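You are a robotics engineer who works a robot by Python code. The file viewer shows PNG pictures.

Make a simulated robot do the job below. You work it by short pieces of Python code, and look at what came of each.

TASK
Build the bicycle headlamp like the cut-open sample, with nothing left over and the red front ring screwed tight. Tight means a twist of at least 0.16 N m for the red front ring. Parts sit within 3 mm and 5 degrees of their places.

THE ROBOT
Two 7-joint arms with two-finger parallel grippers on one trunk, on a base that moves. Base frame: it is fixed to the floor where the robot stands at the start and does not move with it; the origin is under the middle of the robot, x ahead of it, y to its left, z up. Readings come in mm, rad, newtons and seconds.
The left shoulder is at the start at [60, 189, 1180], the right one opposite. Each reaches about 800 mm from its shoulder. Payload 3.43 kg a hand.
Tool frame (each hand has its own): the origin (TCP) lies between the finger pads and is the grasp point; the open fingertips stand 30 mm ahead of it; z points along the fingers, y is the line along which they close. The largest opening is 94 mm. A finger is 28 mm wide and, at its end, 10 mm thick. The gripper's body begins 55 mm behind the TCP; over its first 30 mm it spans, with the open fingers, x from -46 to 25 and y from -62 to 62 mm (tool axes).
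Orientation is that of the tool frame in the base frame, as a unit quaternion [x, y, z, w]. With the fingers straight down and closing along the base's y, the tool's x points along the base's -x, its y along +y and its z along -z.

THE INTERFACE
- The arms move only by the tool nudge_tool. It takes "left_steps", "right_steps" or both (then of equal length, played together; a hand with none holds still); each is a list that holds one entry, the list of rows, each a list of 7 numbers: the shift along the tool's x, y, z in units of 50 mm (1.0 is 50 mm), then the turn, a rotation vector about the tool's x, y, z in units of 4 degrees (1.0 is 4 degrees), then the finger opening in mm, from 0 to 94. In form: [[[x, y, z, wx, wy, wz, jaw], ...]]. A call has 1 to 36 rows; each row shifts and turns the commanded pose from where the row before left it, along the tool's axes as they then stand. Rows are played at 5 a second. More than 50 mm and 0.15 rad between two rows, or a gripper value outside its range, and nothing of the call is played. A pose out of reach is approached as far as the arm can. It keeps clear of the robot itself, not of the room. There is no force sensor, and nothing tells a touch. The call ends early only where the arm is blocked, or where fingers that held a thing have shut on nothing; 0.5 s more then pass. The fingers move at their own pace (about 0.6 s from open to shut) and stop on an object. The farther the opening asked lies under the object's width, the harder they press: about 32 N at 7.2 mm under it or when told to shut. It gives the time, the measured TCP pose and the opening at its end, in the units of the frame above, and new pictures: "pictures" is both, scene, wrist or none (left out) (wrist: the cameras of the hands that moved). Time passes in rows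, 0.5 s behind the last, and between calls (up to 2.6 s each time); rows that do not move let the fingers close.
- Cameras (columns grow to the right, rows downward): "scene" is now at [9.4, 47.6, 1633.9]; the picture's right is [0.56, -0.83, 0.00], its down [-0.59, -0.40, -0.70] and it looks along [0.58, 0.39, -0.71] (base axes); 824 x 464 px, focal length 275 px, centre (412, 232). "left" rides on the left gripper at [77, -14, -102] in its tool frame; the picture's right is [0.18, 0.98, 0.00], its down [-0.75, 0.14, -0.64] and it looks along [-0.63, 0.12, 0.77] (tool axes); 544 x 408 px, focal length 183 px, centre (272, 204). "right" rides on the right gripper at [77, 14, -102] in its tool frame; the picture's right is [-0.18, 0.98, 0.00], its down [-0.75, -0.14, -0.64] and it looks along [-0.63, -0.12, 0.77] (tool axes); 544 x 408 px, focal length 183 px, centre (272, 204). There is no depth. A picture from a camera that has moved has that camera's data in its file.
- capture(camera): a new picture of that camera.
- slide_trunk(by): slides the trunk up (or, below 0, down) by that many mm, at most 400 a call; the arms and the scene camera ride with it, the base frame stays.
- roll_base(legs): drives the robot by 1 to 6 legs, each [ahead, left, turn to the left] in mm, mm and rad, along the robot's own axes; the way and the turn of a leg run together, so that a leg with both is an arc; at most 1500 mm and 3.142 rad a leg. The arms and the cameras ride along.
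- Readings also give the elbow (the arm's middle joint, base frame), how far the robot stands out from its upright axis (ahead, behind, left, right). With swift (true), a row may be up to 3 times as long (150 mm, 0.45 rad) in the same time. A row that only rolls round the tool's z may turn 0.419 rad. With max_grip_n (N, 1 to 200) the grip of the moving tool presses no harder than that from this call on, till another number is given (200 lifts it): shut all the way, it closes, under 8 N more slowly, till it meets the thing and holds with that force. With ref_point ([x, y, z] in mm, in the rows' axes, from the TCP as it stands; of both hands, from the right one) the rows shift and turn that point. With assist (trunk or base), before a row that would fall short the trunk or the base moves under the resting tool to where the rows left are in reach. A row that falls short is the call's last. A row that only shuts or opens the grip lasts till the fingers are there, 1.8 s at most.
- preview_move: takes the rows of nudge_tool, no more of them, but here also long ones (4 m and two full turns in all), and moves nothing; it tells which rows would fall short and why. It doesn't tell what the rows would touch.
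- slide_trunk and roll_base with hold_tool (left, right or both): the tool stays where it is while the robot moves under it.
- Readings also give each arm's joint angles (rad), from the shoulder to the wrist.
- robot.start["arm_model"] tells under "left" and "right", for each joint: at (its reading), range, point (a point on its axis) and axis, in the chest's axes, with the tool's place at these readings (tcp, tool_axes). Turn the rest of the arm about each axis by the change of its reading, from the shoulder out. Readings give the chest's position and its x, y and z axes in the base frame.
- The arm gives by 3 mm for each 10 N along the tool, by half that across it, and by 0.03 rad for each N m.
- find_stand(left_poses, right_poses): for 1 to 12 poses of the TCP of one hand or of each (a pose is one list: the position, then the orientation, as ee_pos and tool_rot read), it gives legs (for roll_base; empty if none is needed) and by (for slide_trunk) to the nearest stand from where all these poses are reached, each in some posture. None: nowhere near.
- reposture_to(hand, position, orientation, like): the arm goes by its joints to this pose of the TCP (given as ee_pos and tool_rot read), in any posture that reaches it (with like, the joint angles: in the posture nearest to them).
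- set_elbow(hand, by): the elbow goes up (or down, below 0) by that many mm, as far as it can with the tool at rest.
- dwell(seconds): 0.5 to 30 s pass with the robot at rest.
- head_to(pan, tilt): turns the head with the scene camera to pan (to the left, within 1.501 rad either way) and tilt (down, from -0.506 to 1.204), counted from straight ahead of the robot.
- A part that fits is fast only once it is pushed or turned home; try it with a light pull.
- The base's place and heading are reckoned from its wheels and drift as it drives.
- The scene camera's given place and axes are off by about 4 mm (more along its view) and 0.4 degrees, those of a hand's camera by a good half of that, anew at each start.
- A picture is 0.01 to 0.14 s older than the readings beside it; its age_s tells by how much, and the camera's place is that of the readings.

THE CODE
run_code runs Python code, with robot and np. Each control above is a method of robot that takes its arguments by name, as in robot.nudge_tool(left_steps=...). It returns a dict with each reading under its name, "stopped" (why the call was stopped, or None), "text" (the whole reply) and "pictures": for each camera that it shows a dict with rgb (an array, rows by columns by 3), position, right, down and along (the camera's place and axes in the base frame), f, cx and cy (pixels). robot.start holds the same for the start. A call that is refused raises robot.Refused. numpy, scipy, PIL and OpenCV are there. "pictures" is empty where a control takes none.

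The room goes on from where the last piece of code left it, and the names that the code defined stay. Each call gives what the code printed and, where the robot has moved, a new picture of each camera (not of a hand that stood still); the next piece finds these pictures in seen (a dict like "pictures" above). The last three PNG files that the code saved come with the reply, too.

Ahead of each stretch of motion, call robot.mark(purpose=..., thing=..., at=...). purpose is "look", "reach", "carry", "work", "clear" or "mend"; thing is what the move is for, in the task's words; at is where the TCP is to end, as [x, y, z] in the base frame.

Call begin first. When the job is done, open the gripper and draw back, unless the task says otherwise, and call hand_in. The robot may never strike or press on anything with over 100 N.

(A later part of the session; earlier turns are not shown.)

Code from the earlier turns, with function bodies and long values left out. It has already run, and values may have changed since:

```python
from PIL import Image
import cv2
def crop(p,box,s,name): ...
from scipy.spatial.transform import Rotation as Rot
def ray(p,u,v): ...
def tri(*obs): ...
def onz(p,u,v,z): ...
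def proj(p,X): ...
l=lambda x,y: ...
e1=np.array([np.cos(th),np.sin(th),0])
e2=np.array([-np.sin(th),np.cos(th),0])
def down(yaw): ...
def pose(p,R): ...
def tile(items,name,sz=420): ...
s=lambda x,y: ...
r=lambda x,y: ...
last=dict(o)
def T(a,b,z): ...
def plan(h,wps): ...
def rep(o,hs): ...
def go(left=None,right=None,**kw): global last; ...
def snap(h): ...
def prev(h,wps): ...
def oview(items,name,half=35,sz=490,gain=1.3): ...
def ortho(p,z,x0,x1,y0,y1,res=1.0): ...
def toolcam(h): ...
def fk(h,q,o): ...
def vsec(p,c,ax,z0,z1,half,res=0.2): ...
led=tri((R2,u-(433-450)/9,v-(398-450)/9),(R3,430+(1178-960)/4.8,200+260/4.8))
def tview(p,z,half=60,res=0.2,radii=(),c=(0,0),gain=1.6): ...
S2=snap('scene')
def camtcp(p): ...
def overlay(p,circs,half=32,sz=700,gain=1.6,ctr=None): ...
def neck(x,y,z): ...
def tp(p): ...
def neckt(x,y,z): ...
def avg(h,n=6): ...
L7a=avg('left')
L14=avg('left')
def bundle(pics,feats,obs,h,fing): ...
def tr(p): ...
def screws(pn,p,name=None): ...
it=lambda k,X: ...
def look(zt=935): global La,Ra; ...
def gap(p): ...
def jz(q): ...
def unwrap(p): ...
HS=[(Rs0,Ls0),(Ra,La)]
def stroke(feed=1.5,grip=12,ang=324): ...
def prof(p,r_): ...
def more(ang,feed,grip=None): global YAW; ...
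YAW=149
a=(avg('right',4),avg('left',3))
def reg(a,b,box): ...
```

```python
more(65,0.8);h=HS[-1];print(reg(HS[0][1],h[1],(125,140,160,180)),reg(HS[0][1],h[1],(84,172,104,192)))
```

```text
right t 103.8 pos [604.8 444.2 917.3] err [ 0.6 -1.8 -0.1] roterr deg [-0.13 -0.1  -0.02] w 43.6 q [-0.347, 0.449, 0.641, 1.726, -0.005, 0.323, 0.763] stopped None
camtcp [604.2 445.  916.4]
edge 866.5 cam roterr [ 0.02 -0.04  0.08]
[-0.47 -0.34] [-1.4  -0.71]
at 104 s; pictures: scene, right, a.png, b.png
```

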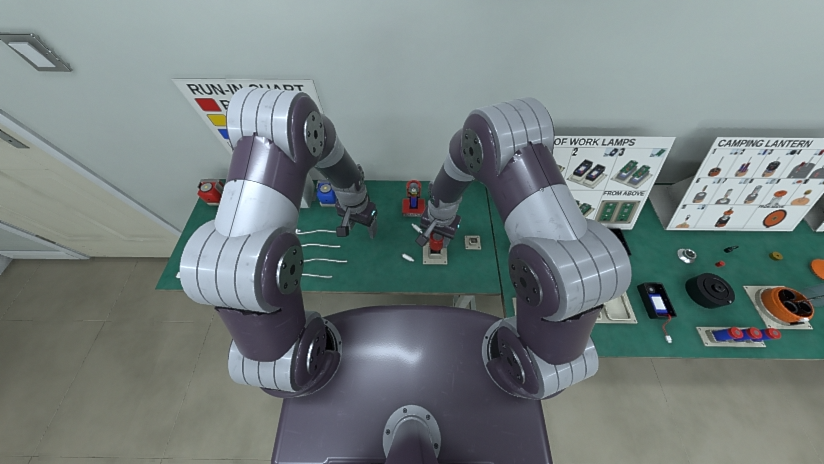

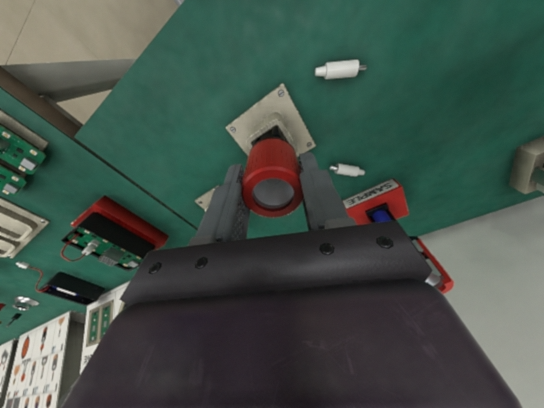

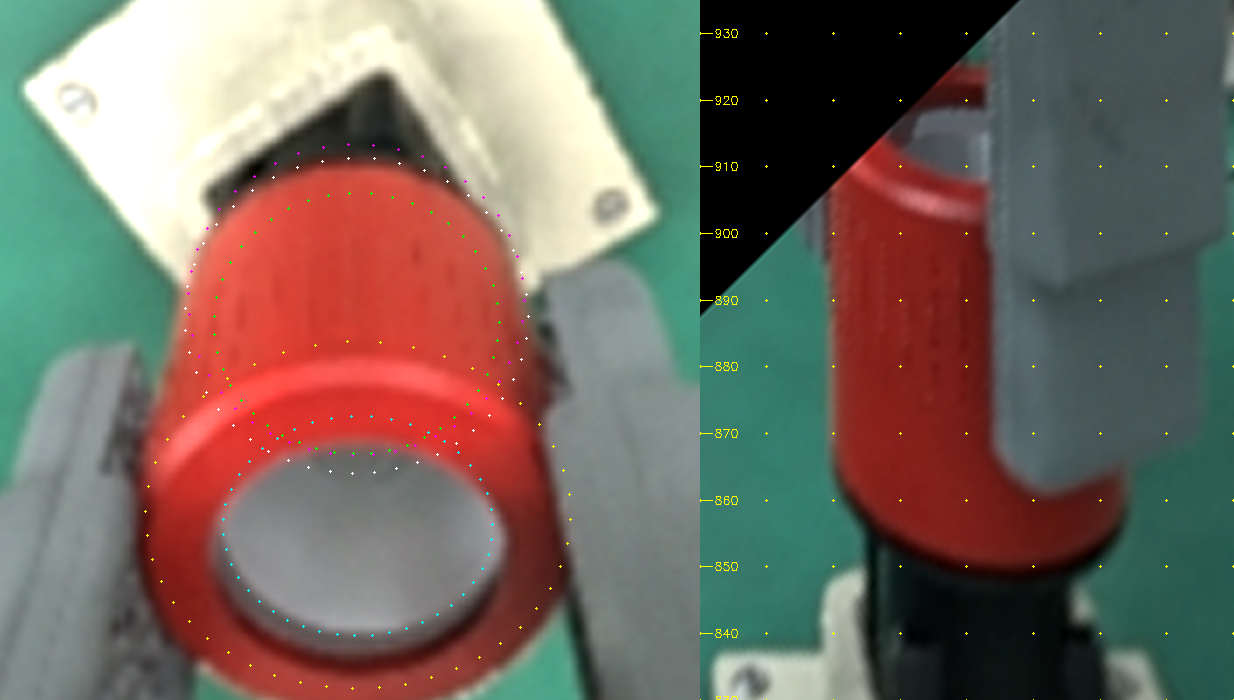

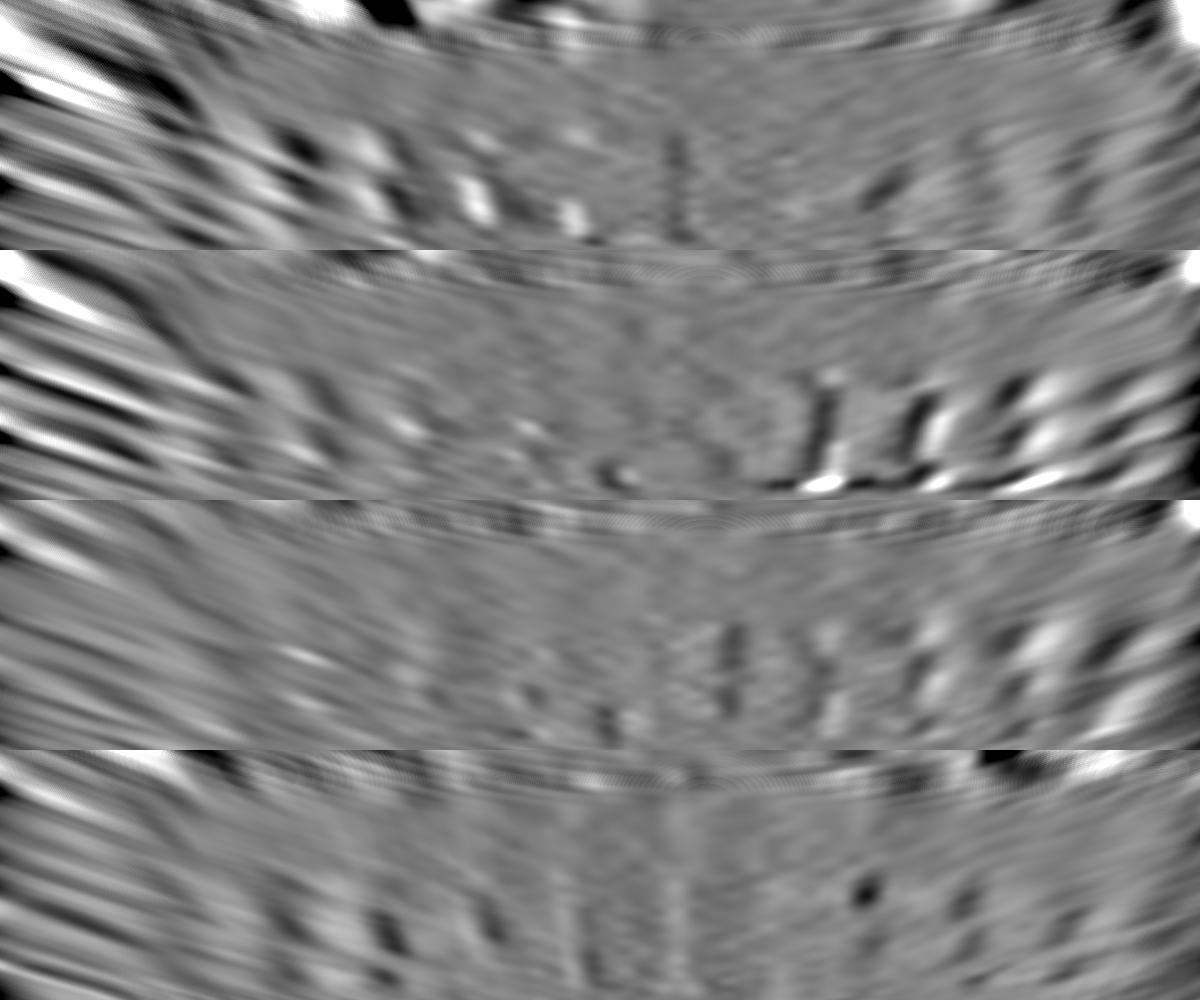

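```python
YAW-=25
go(right=[(None,None,0,3),(None,down(YAW),None,5)],max_grip_n=22)
look();HS.append((Ra,La));print('edge',gap(La))
Image.fromarray(np.vstack([unwrap(h[0]) for h in HS[-3:]])).save('b.png')
for h in HS[-5:]: print(np.degrees((camtcp(h[0])[1]*h[0]['cmd'][1].inv()).as_rotvec()).round(2),np.degrees((h[0]['R']*h[0]['cmd'][1].inv()).as_rotvec()).round(2),np.degrees((Rot.from_matrix(fk('right',h[0]['q'],last)[1])*h[0]['cmd'][1].inv()).as_rotvec()).round(2))
```

```text
right t 105.8 pos [604.8 444.4 917.4] err [ 0.6 -1.6 -0. ] roterr deg [0.04 0.11 0.72] w 43.6 q [-0.346, 0.452, 0.639, 1.721, 0.0, 0.33, 1.18] stopped None
camtcp [604.5 444.  916.6]
edge 866.5
[-0.11 -0.45 -0.22] [-0.08 -0.41 -0.23] [ 0.05 -0.55 -0.27]
[-0.2  -0.32  0.06] [-0.14 -0.08  0.04] [-0.07 -0.15  0.05]
[-0.01 -0.35 -0.24] [ 0.   -0.51 -0.25] [ 0.09 -0.32 -0.28]
[ 0.02 -0.04  0.08] [-0.13 -0.1  -0.02] [ 0.07 -0.13 -0.07]
[-0.04  0.18  0.76] [0.04 0.11 0.72] [0.05 0.07 0.71]
at 106 s; pictures: scene, right, a.png, b.png
```

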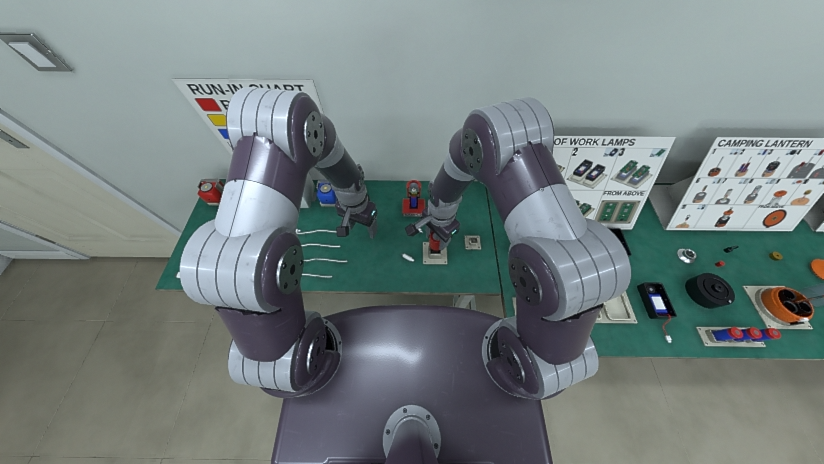

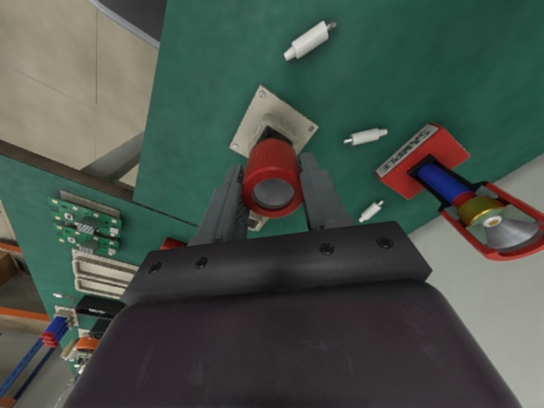

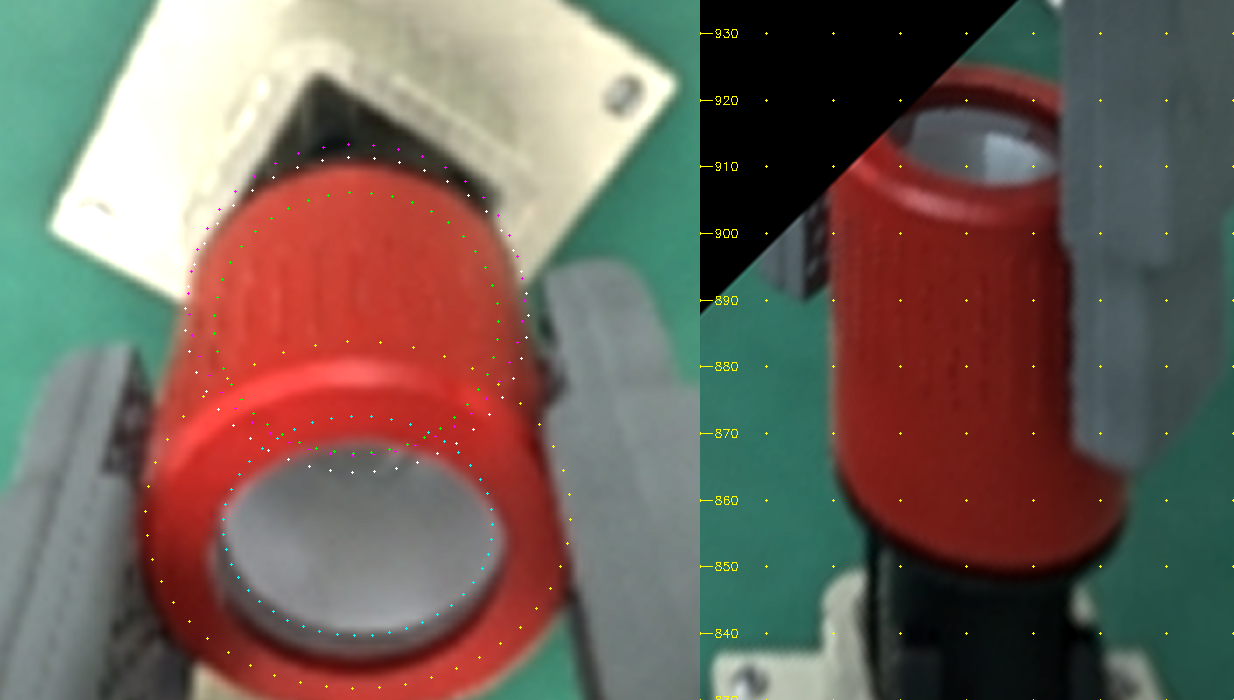

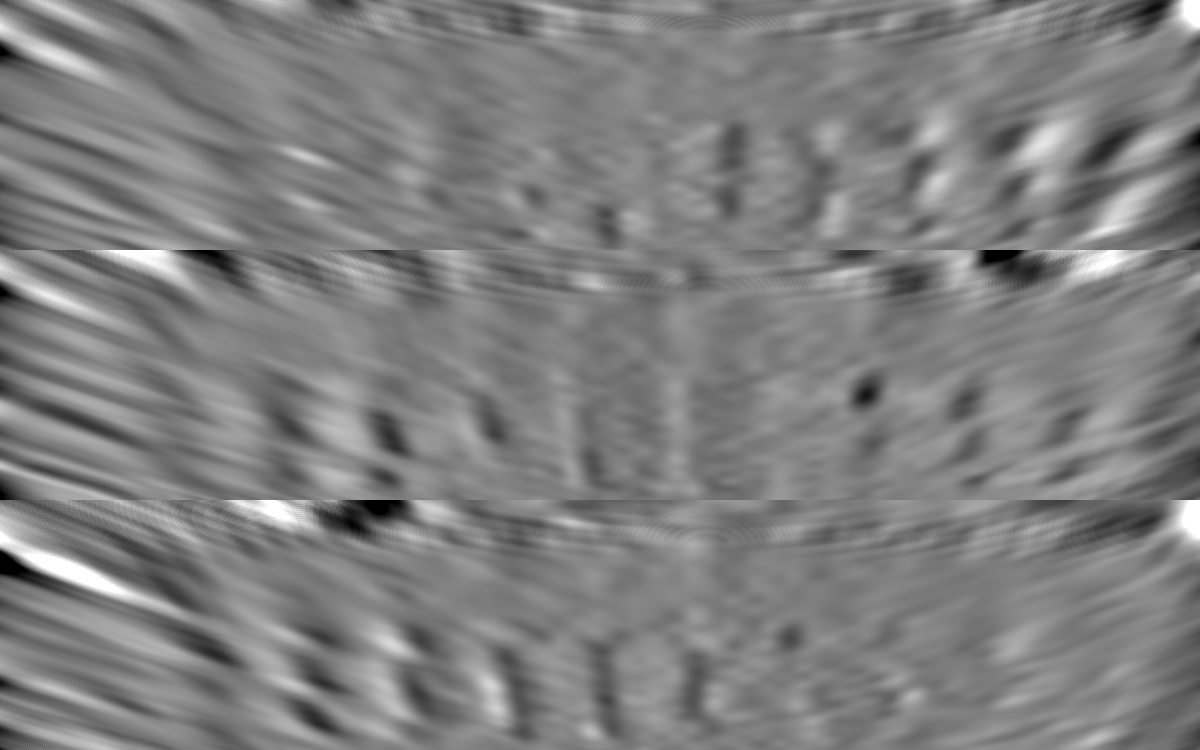

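```python
robot.mark(purpose='clear',thing='red front ring',at=[585,385,1040])
wr=[(None,None,76,1),([604.2,446,965],None,None,3),([585,385,1040],down(-10),None,4)]
prev('right',wr)
o=go(right=wr,max_grip_n=200)
Rf=avg('right');Lf=avg('left');Sf=snap('scene');print('edge',gap(Lf))
Image.fromarray(np.hstack([vsec(dict(L14,rgb=Lf['rgb']),[604,444.6],-e1,800,935,40,0.2),vsec(L7a,led[0]-2.5*e2,e2,815,950,40,0.2)])).save('a.png')
Image.fromarray(np.vstack([cv2.resize(p['rgb'][160:300,170:540],None,fx=3.5,fy=3.5,interpolation=cv2.INTER_CUBIC) for p in (S2,Sf)])).save('b.png')
tile([(Rf,proj(Rf,[604.5,444,910]),45)],'c.png',700)
```

```text
every row is in reach
right t 108.0 pos [ 583.3  383.4 1038.4] err [-1.7 -1.6 -1.6] roterr deg [ 0.2  -0.36 -0.33] w 75.7 q [-0.209, 0.051, 0.534, 1.993, 0.002, 0.555, 0.607] stopped None
edge 866.3
at 108 s; pictures: scene, right, a.png, b.png, c.png
```

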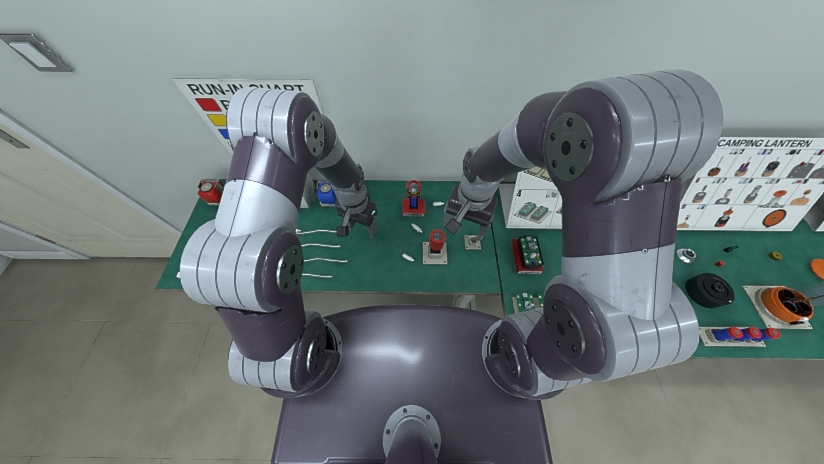

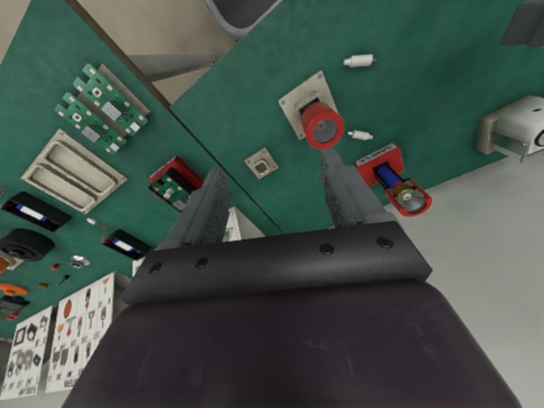

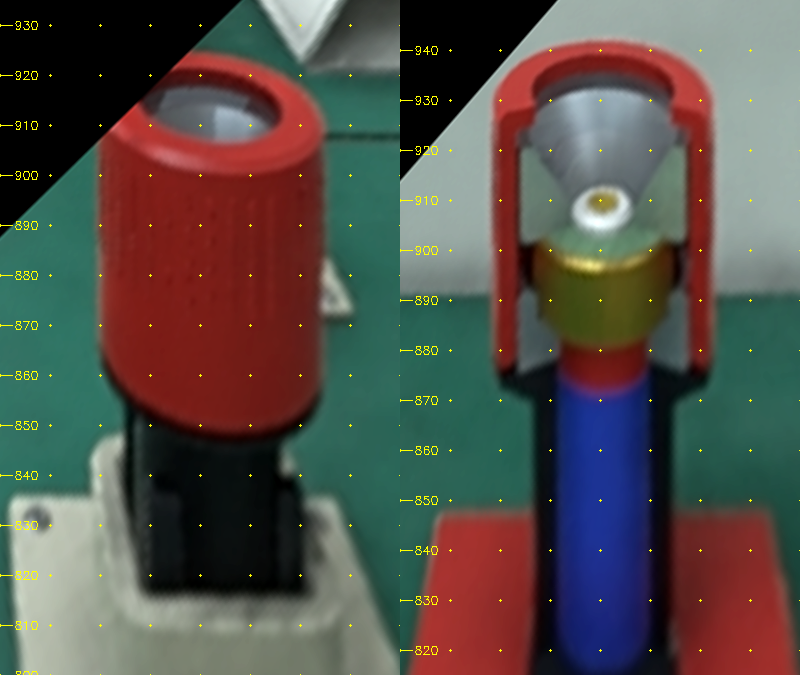

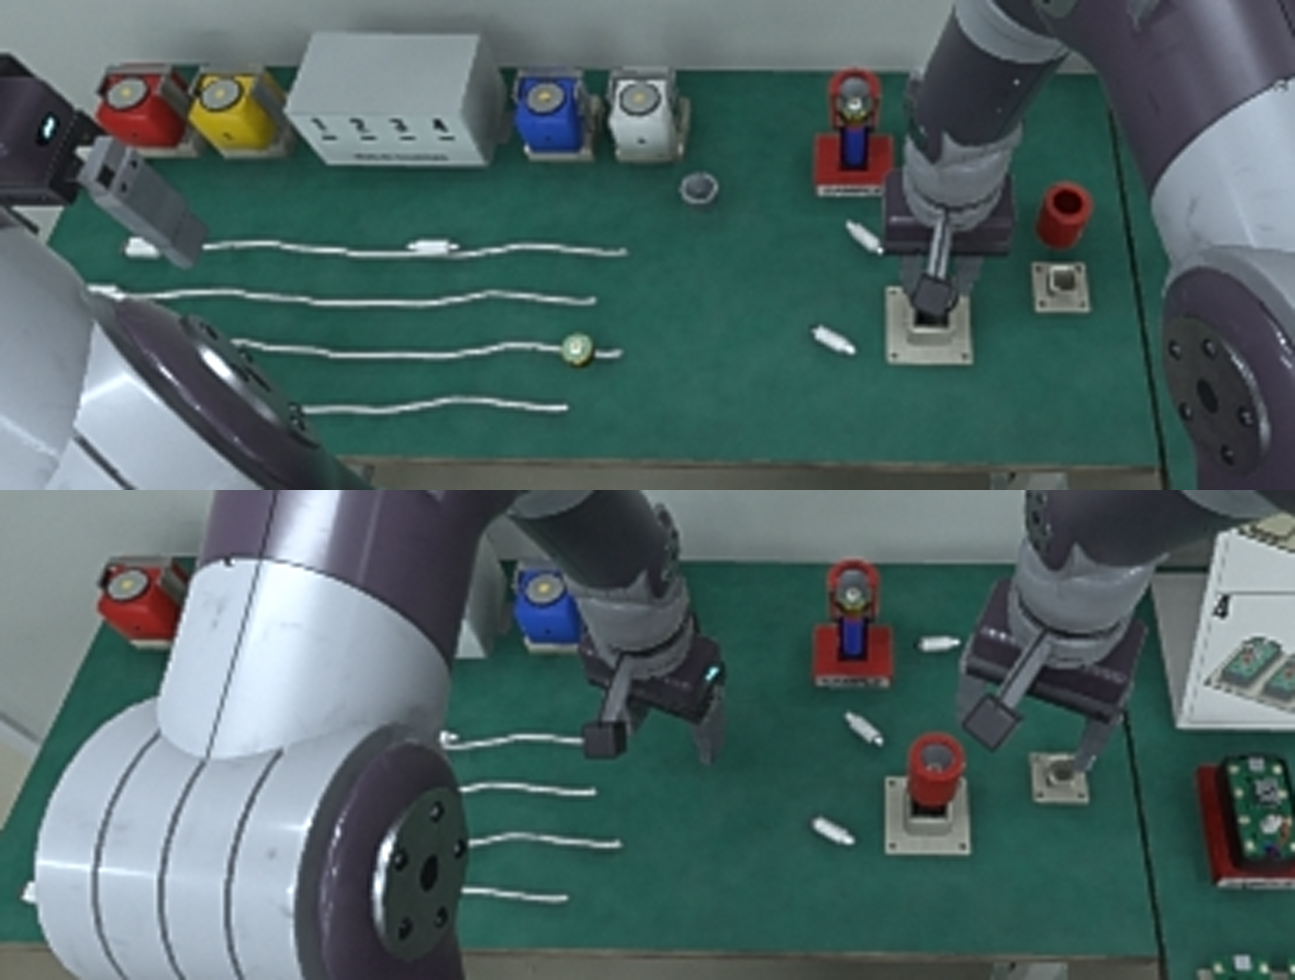

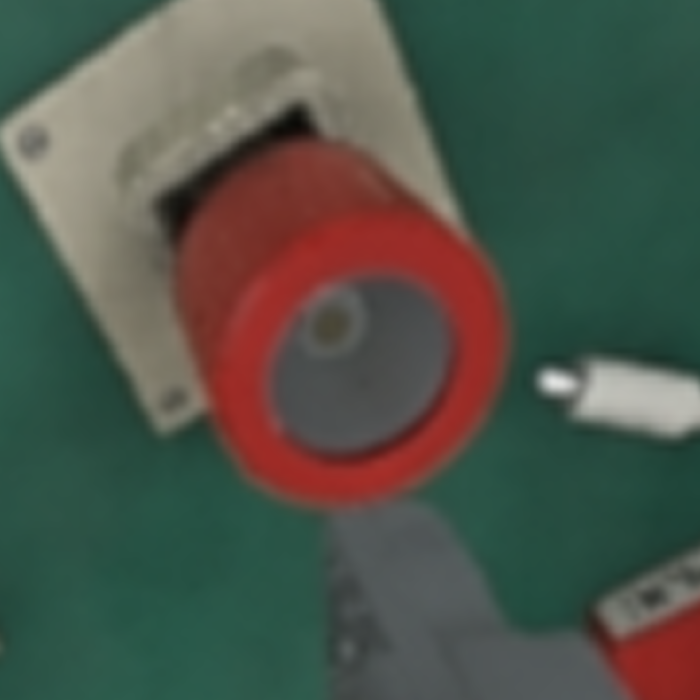

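Request:
hand_in()

```text
Handed in.
```

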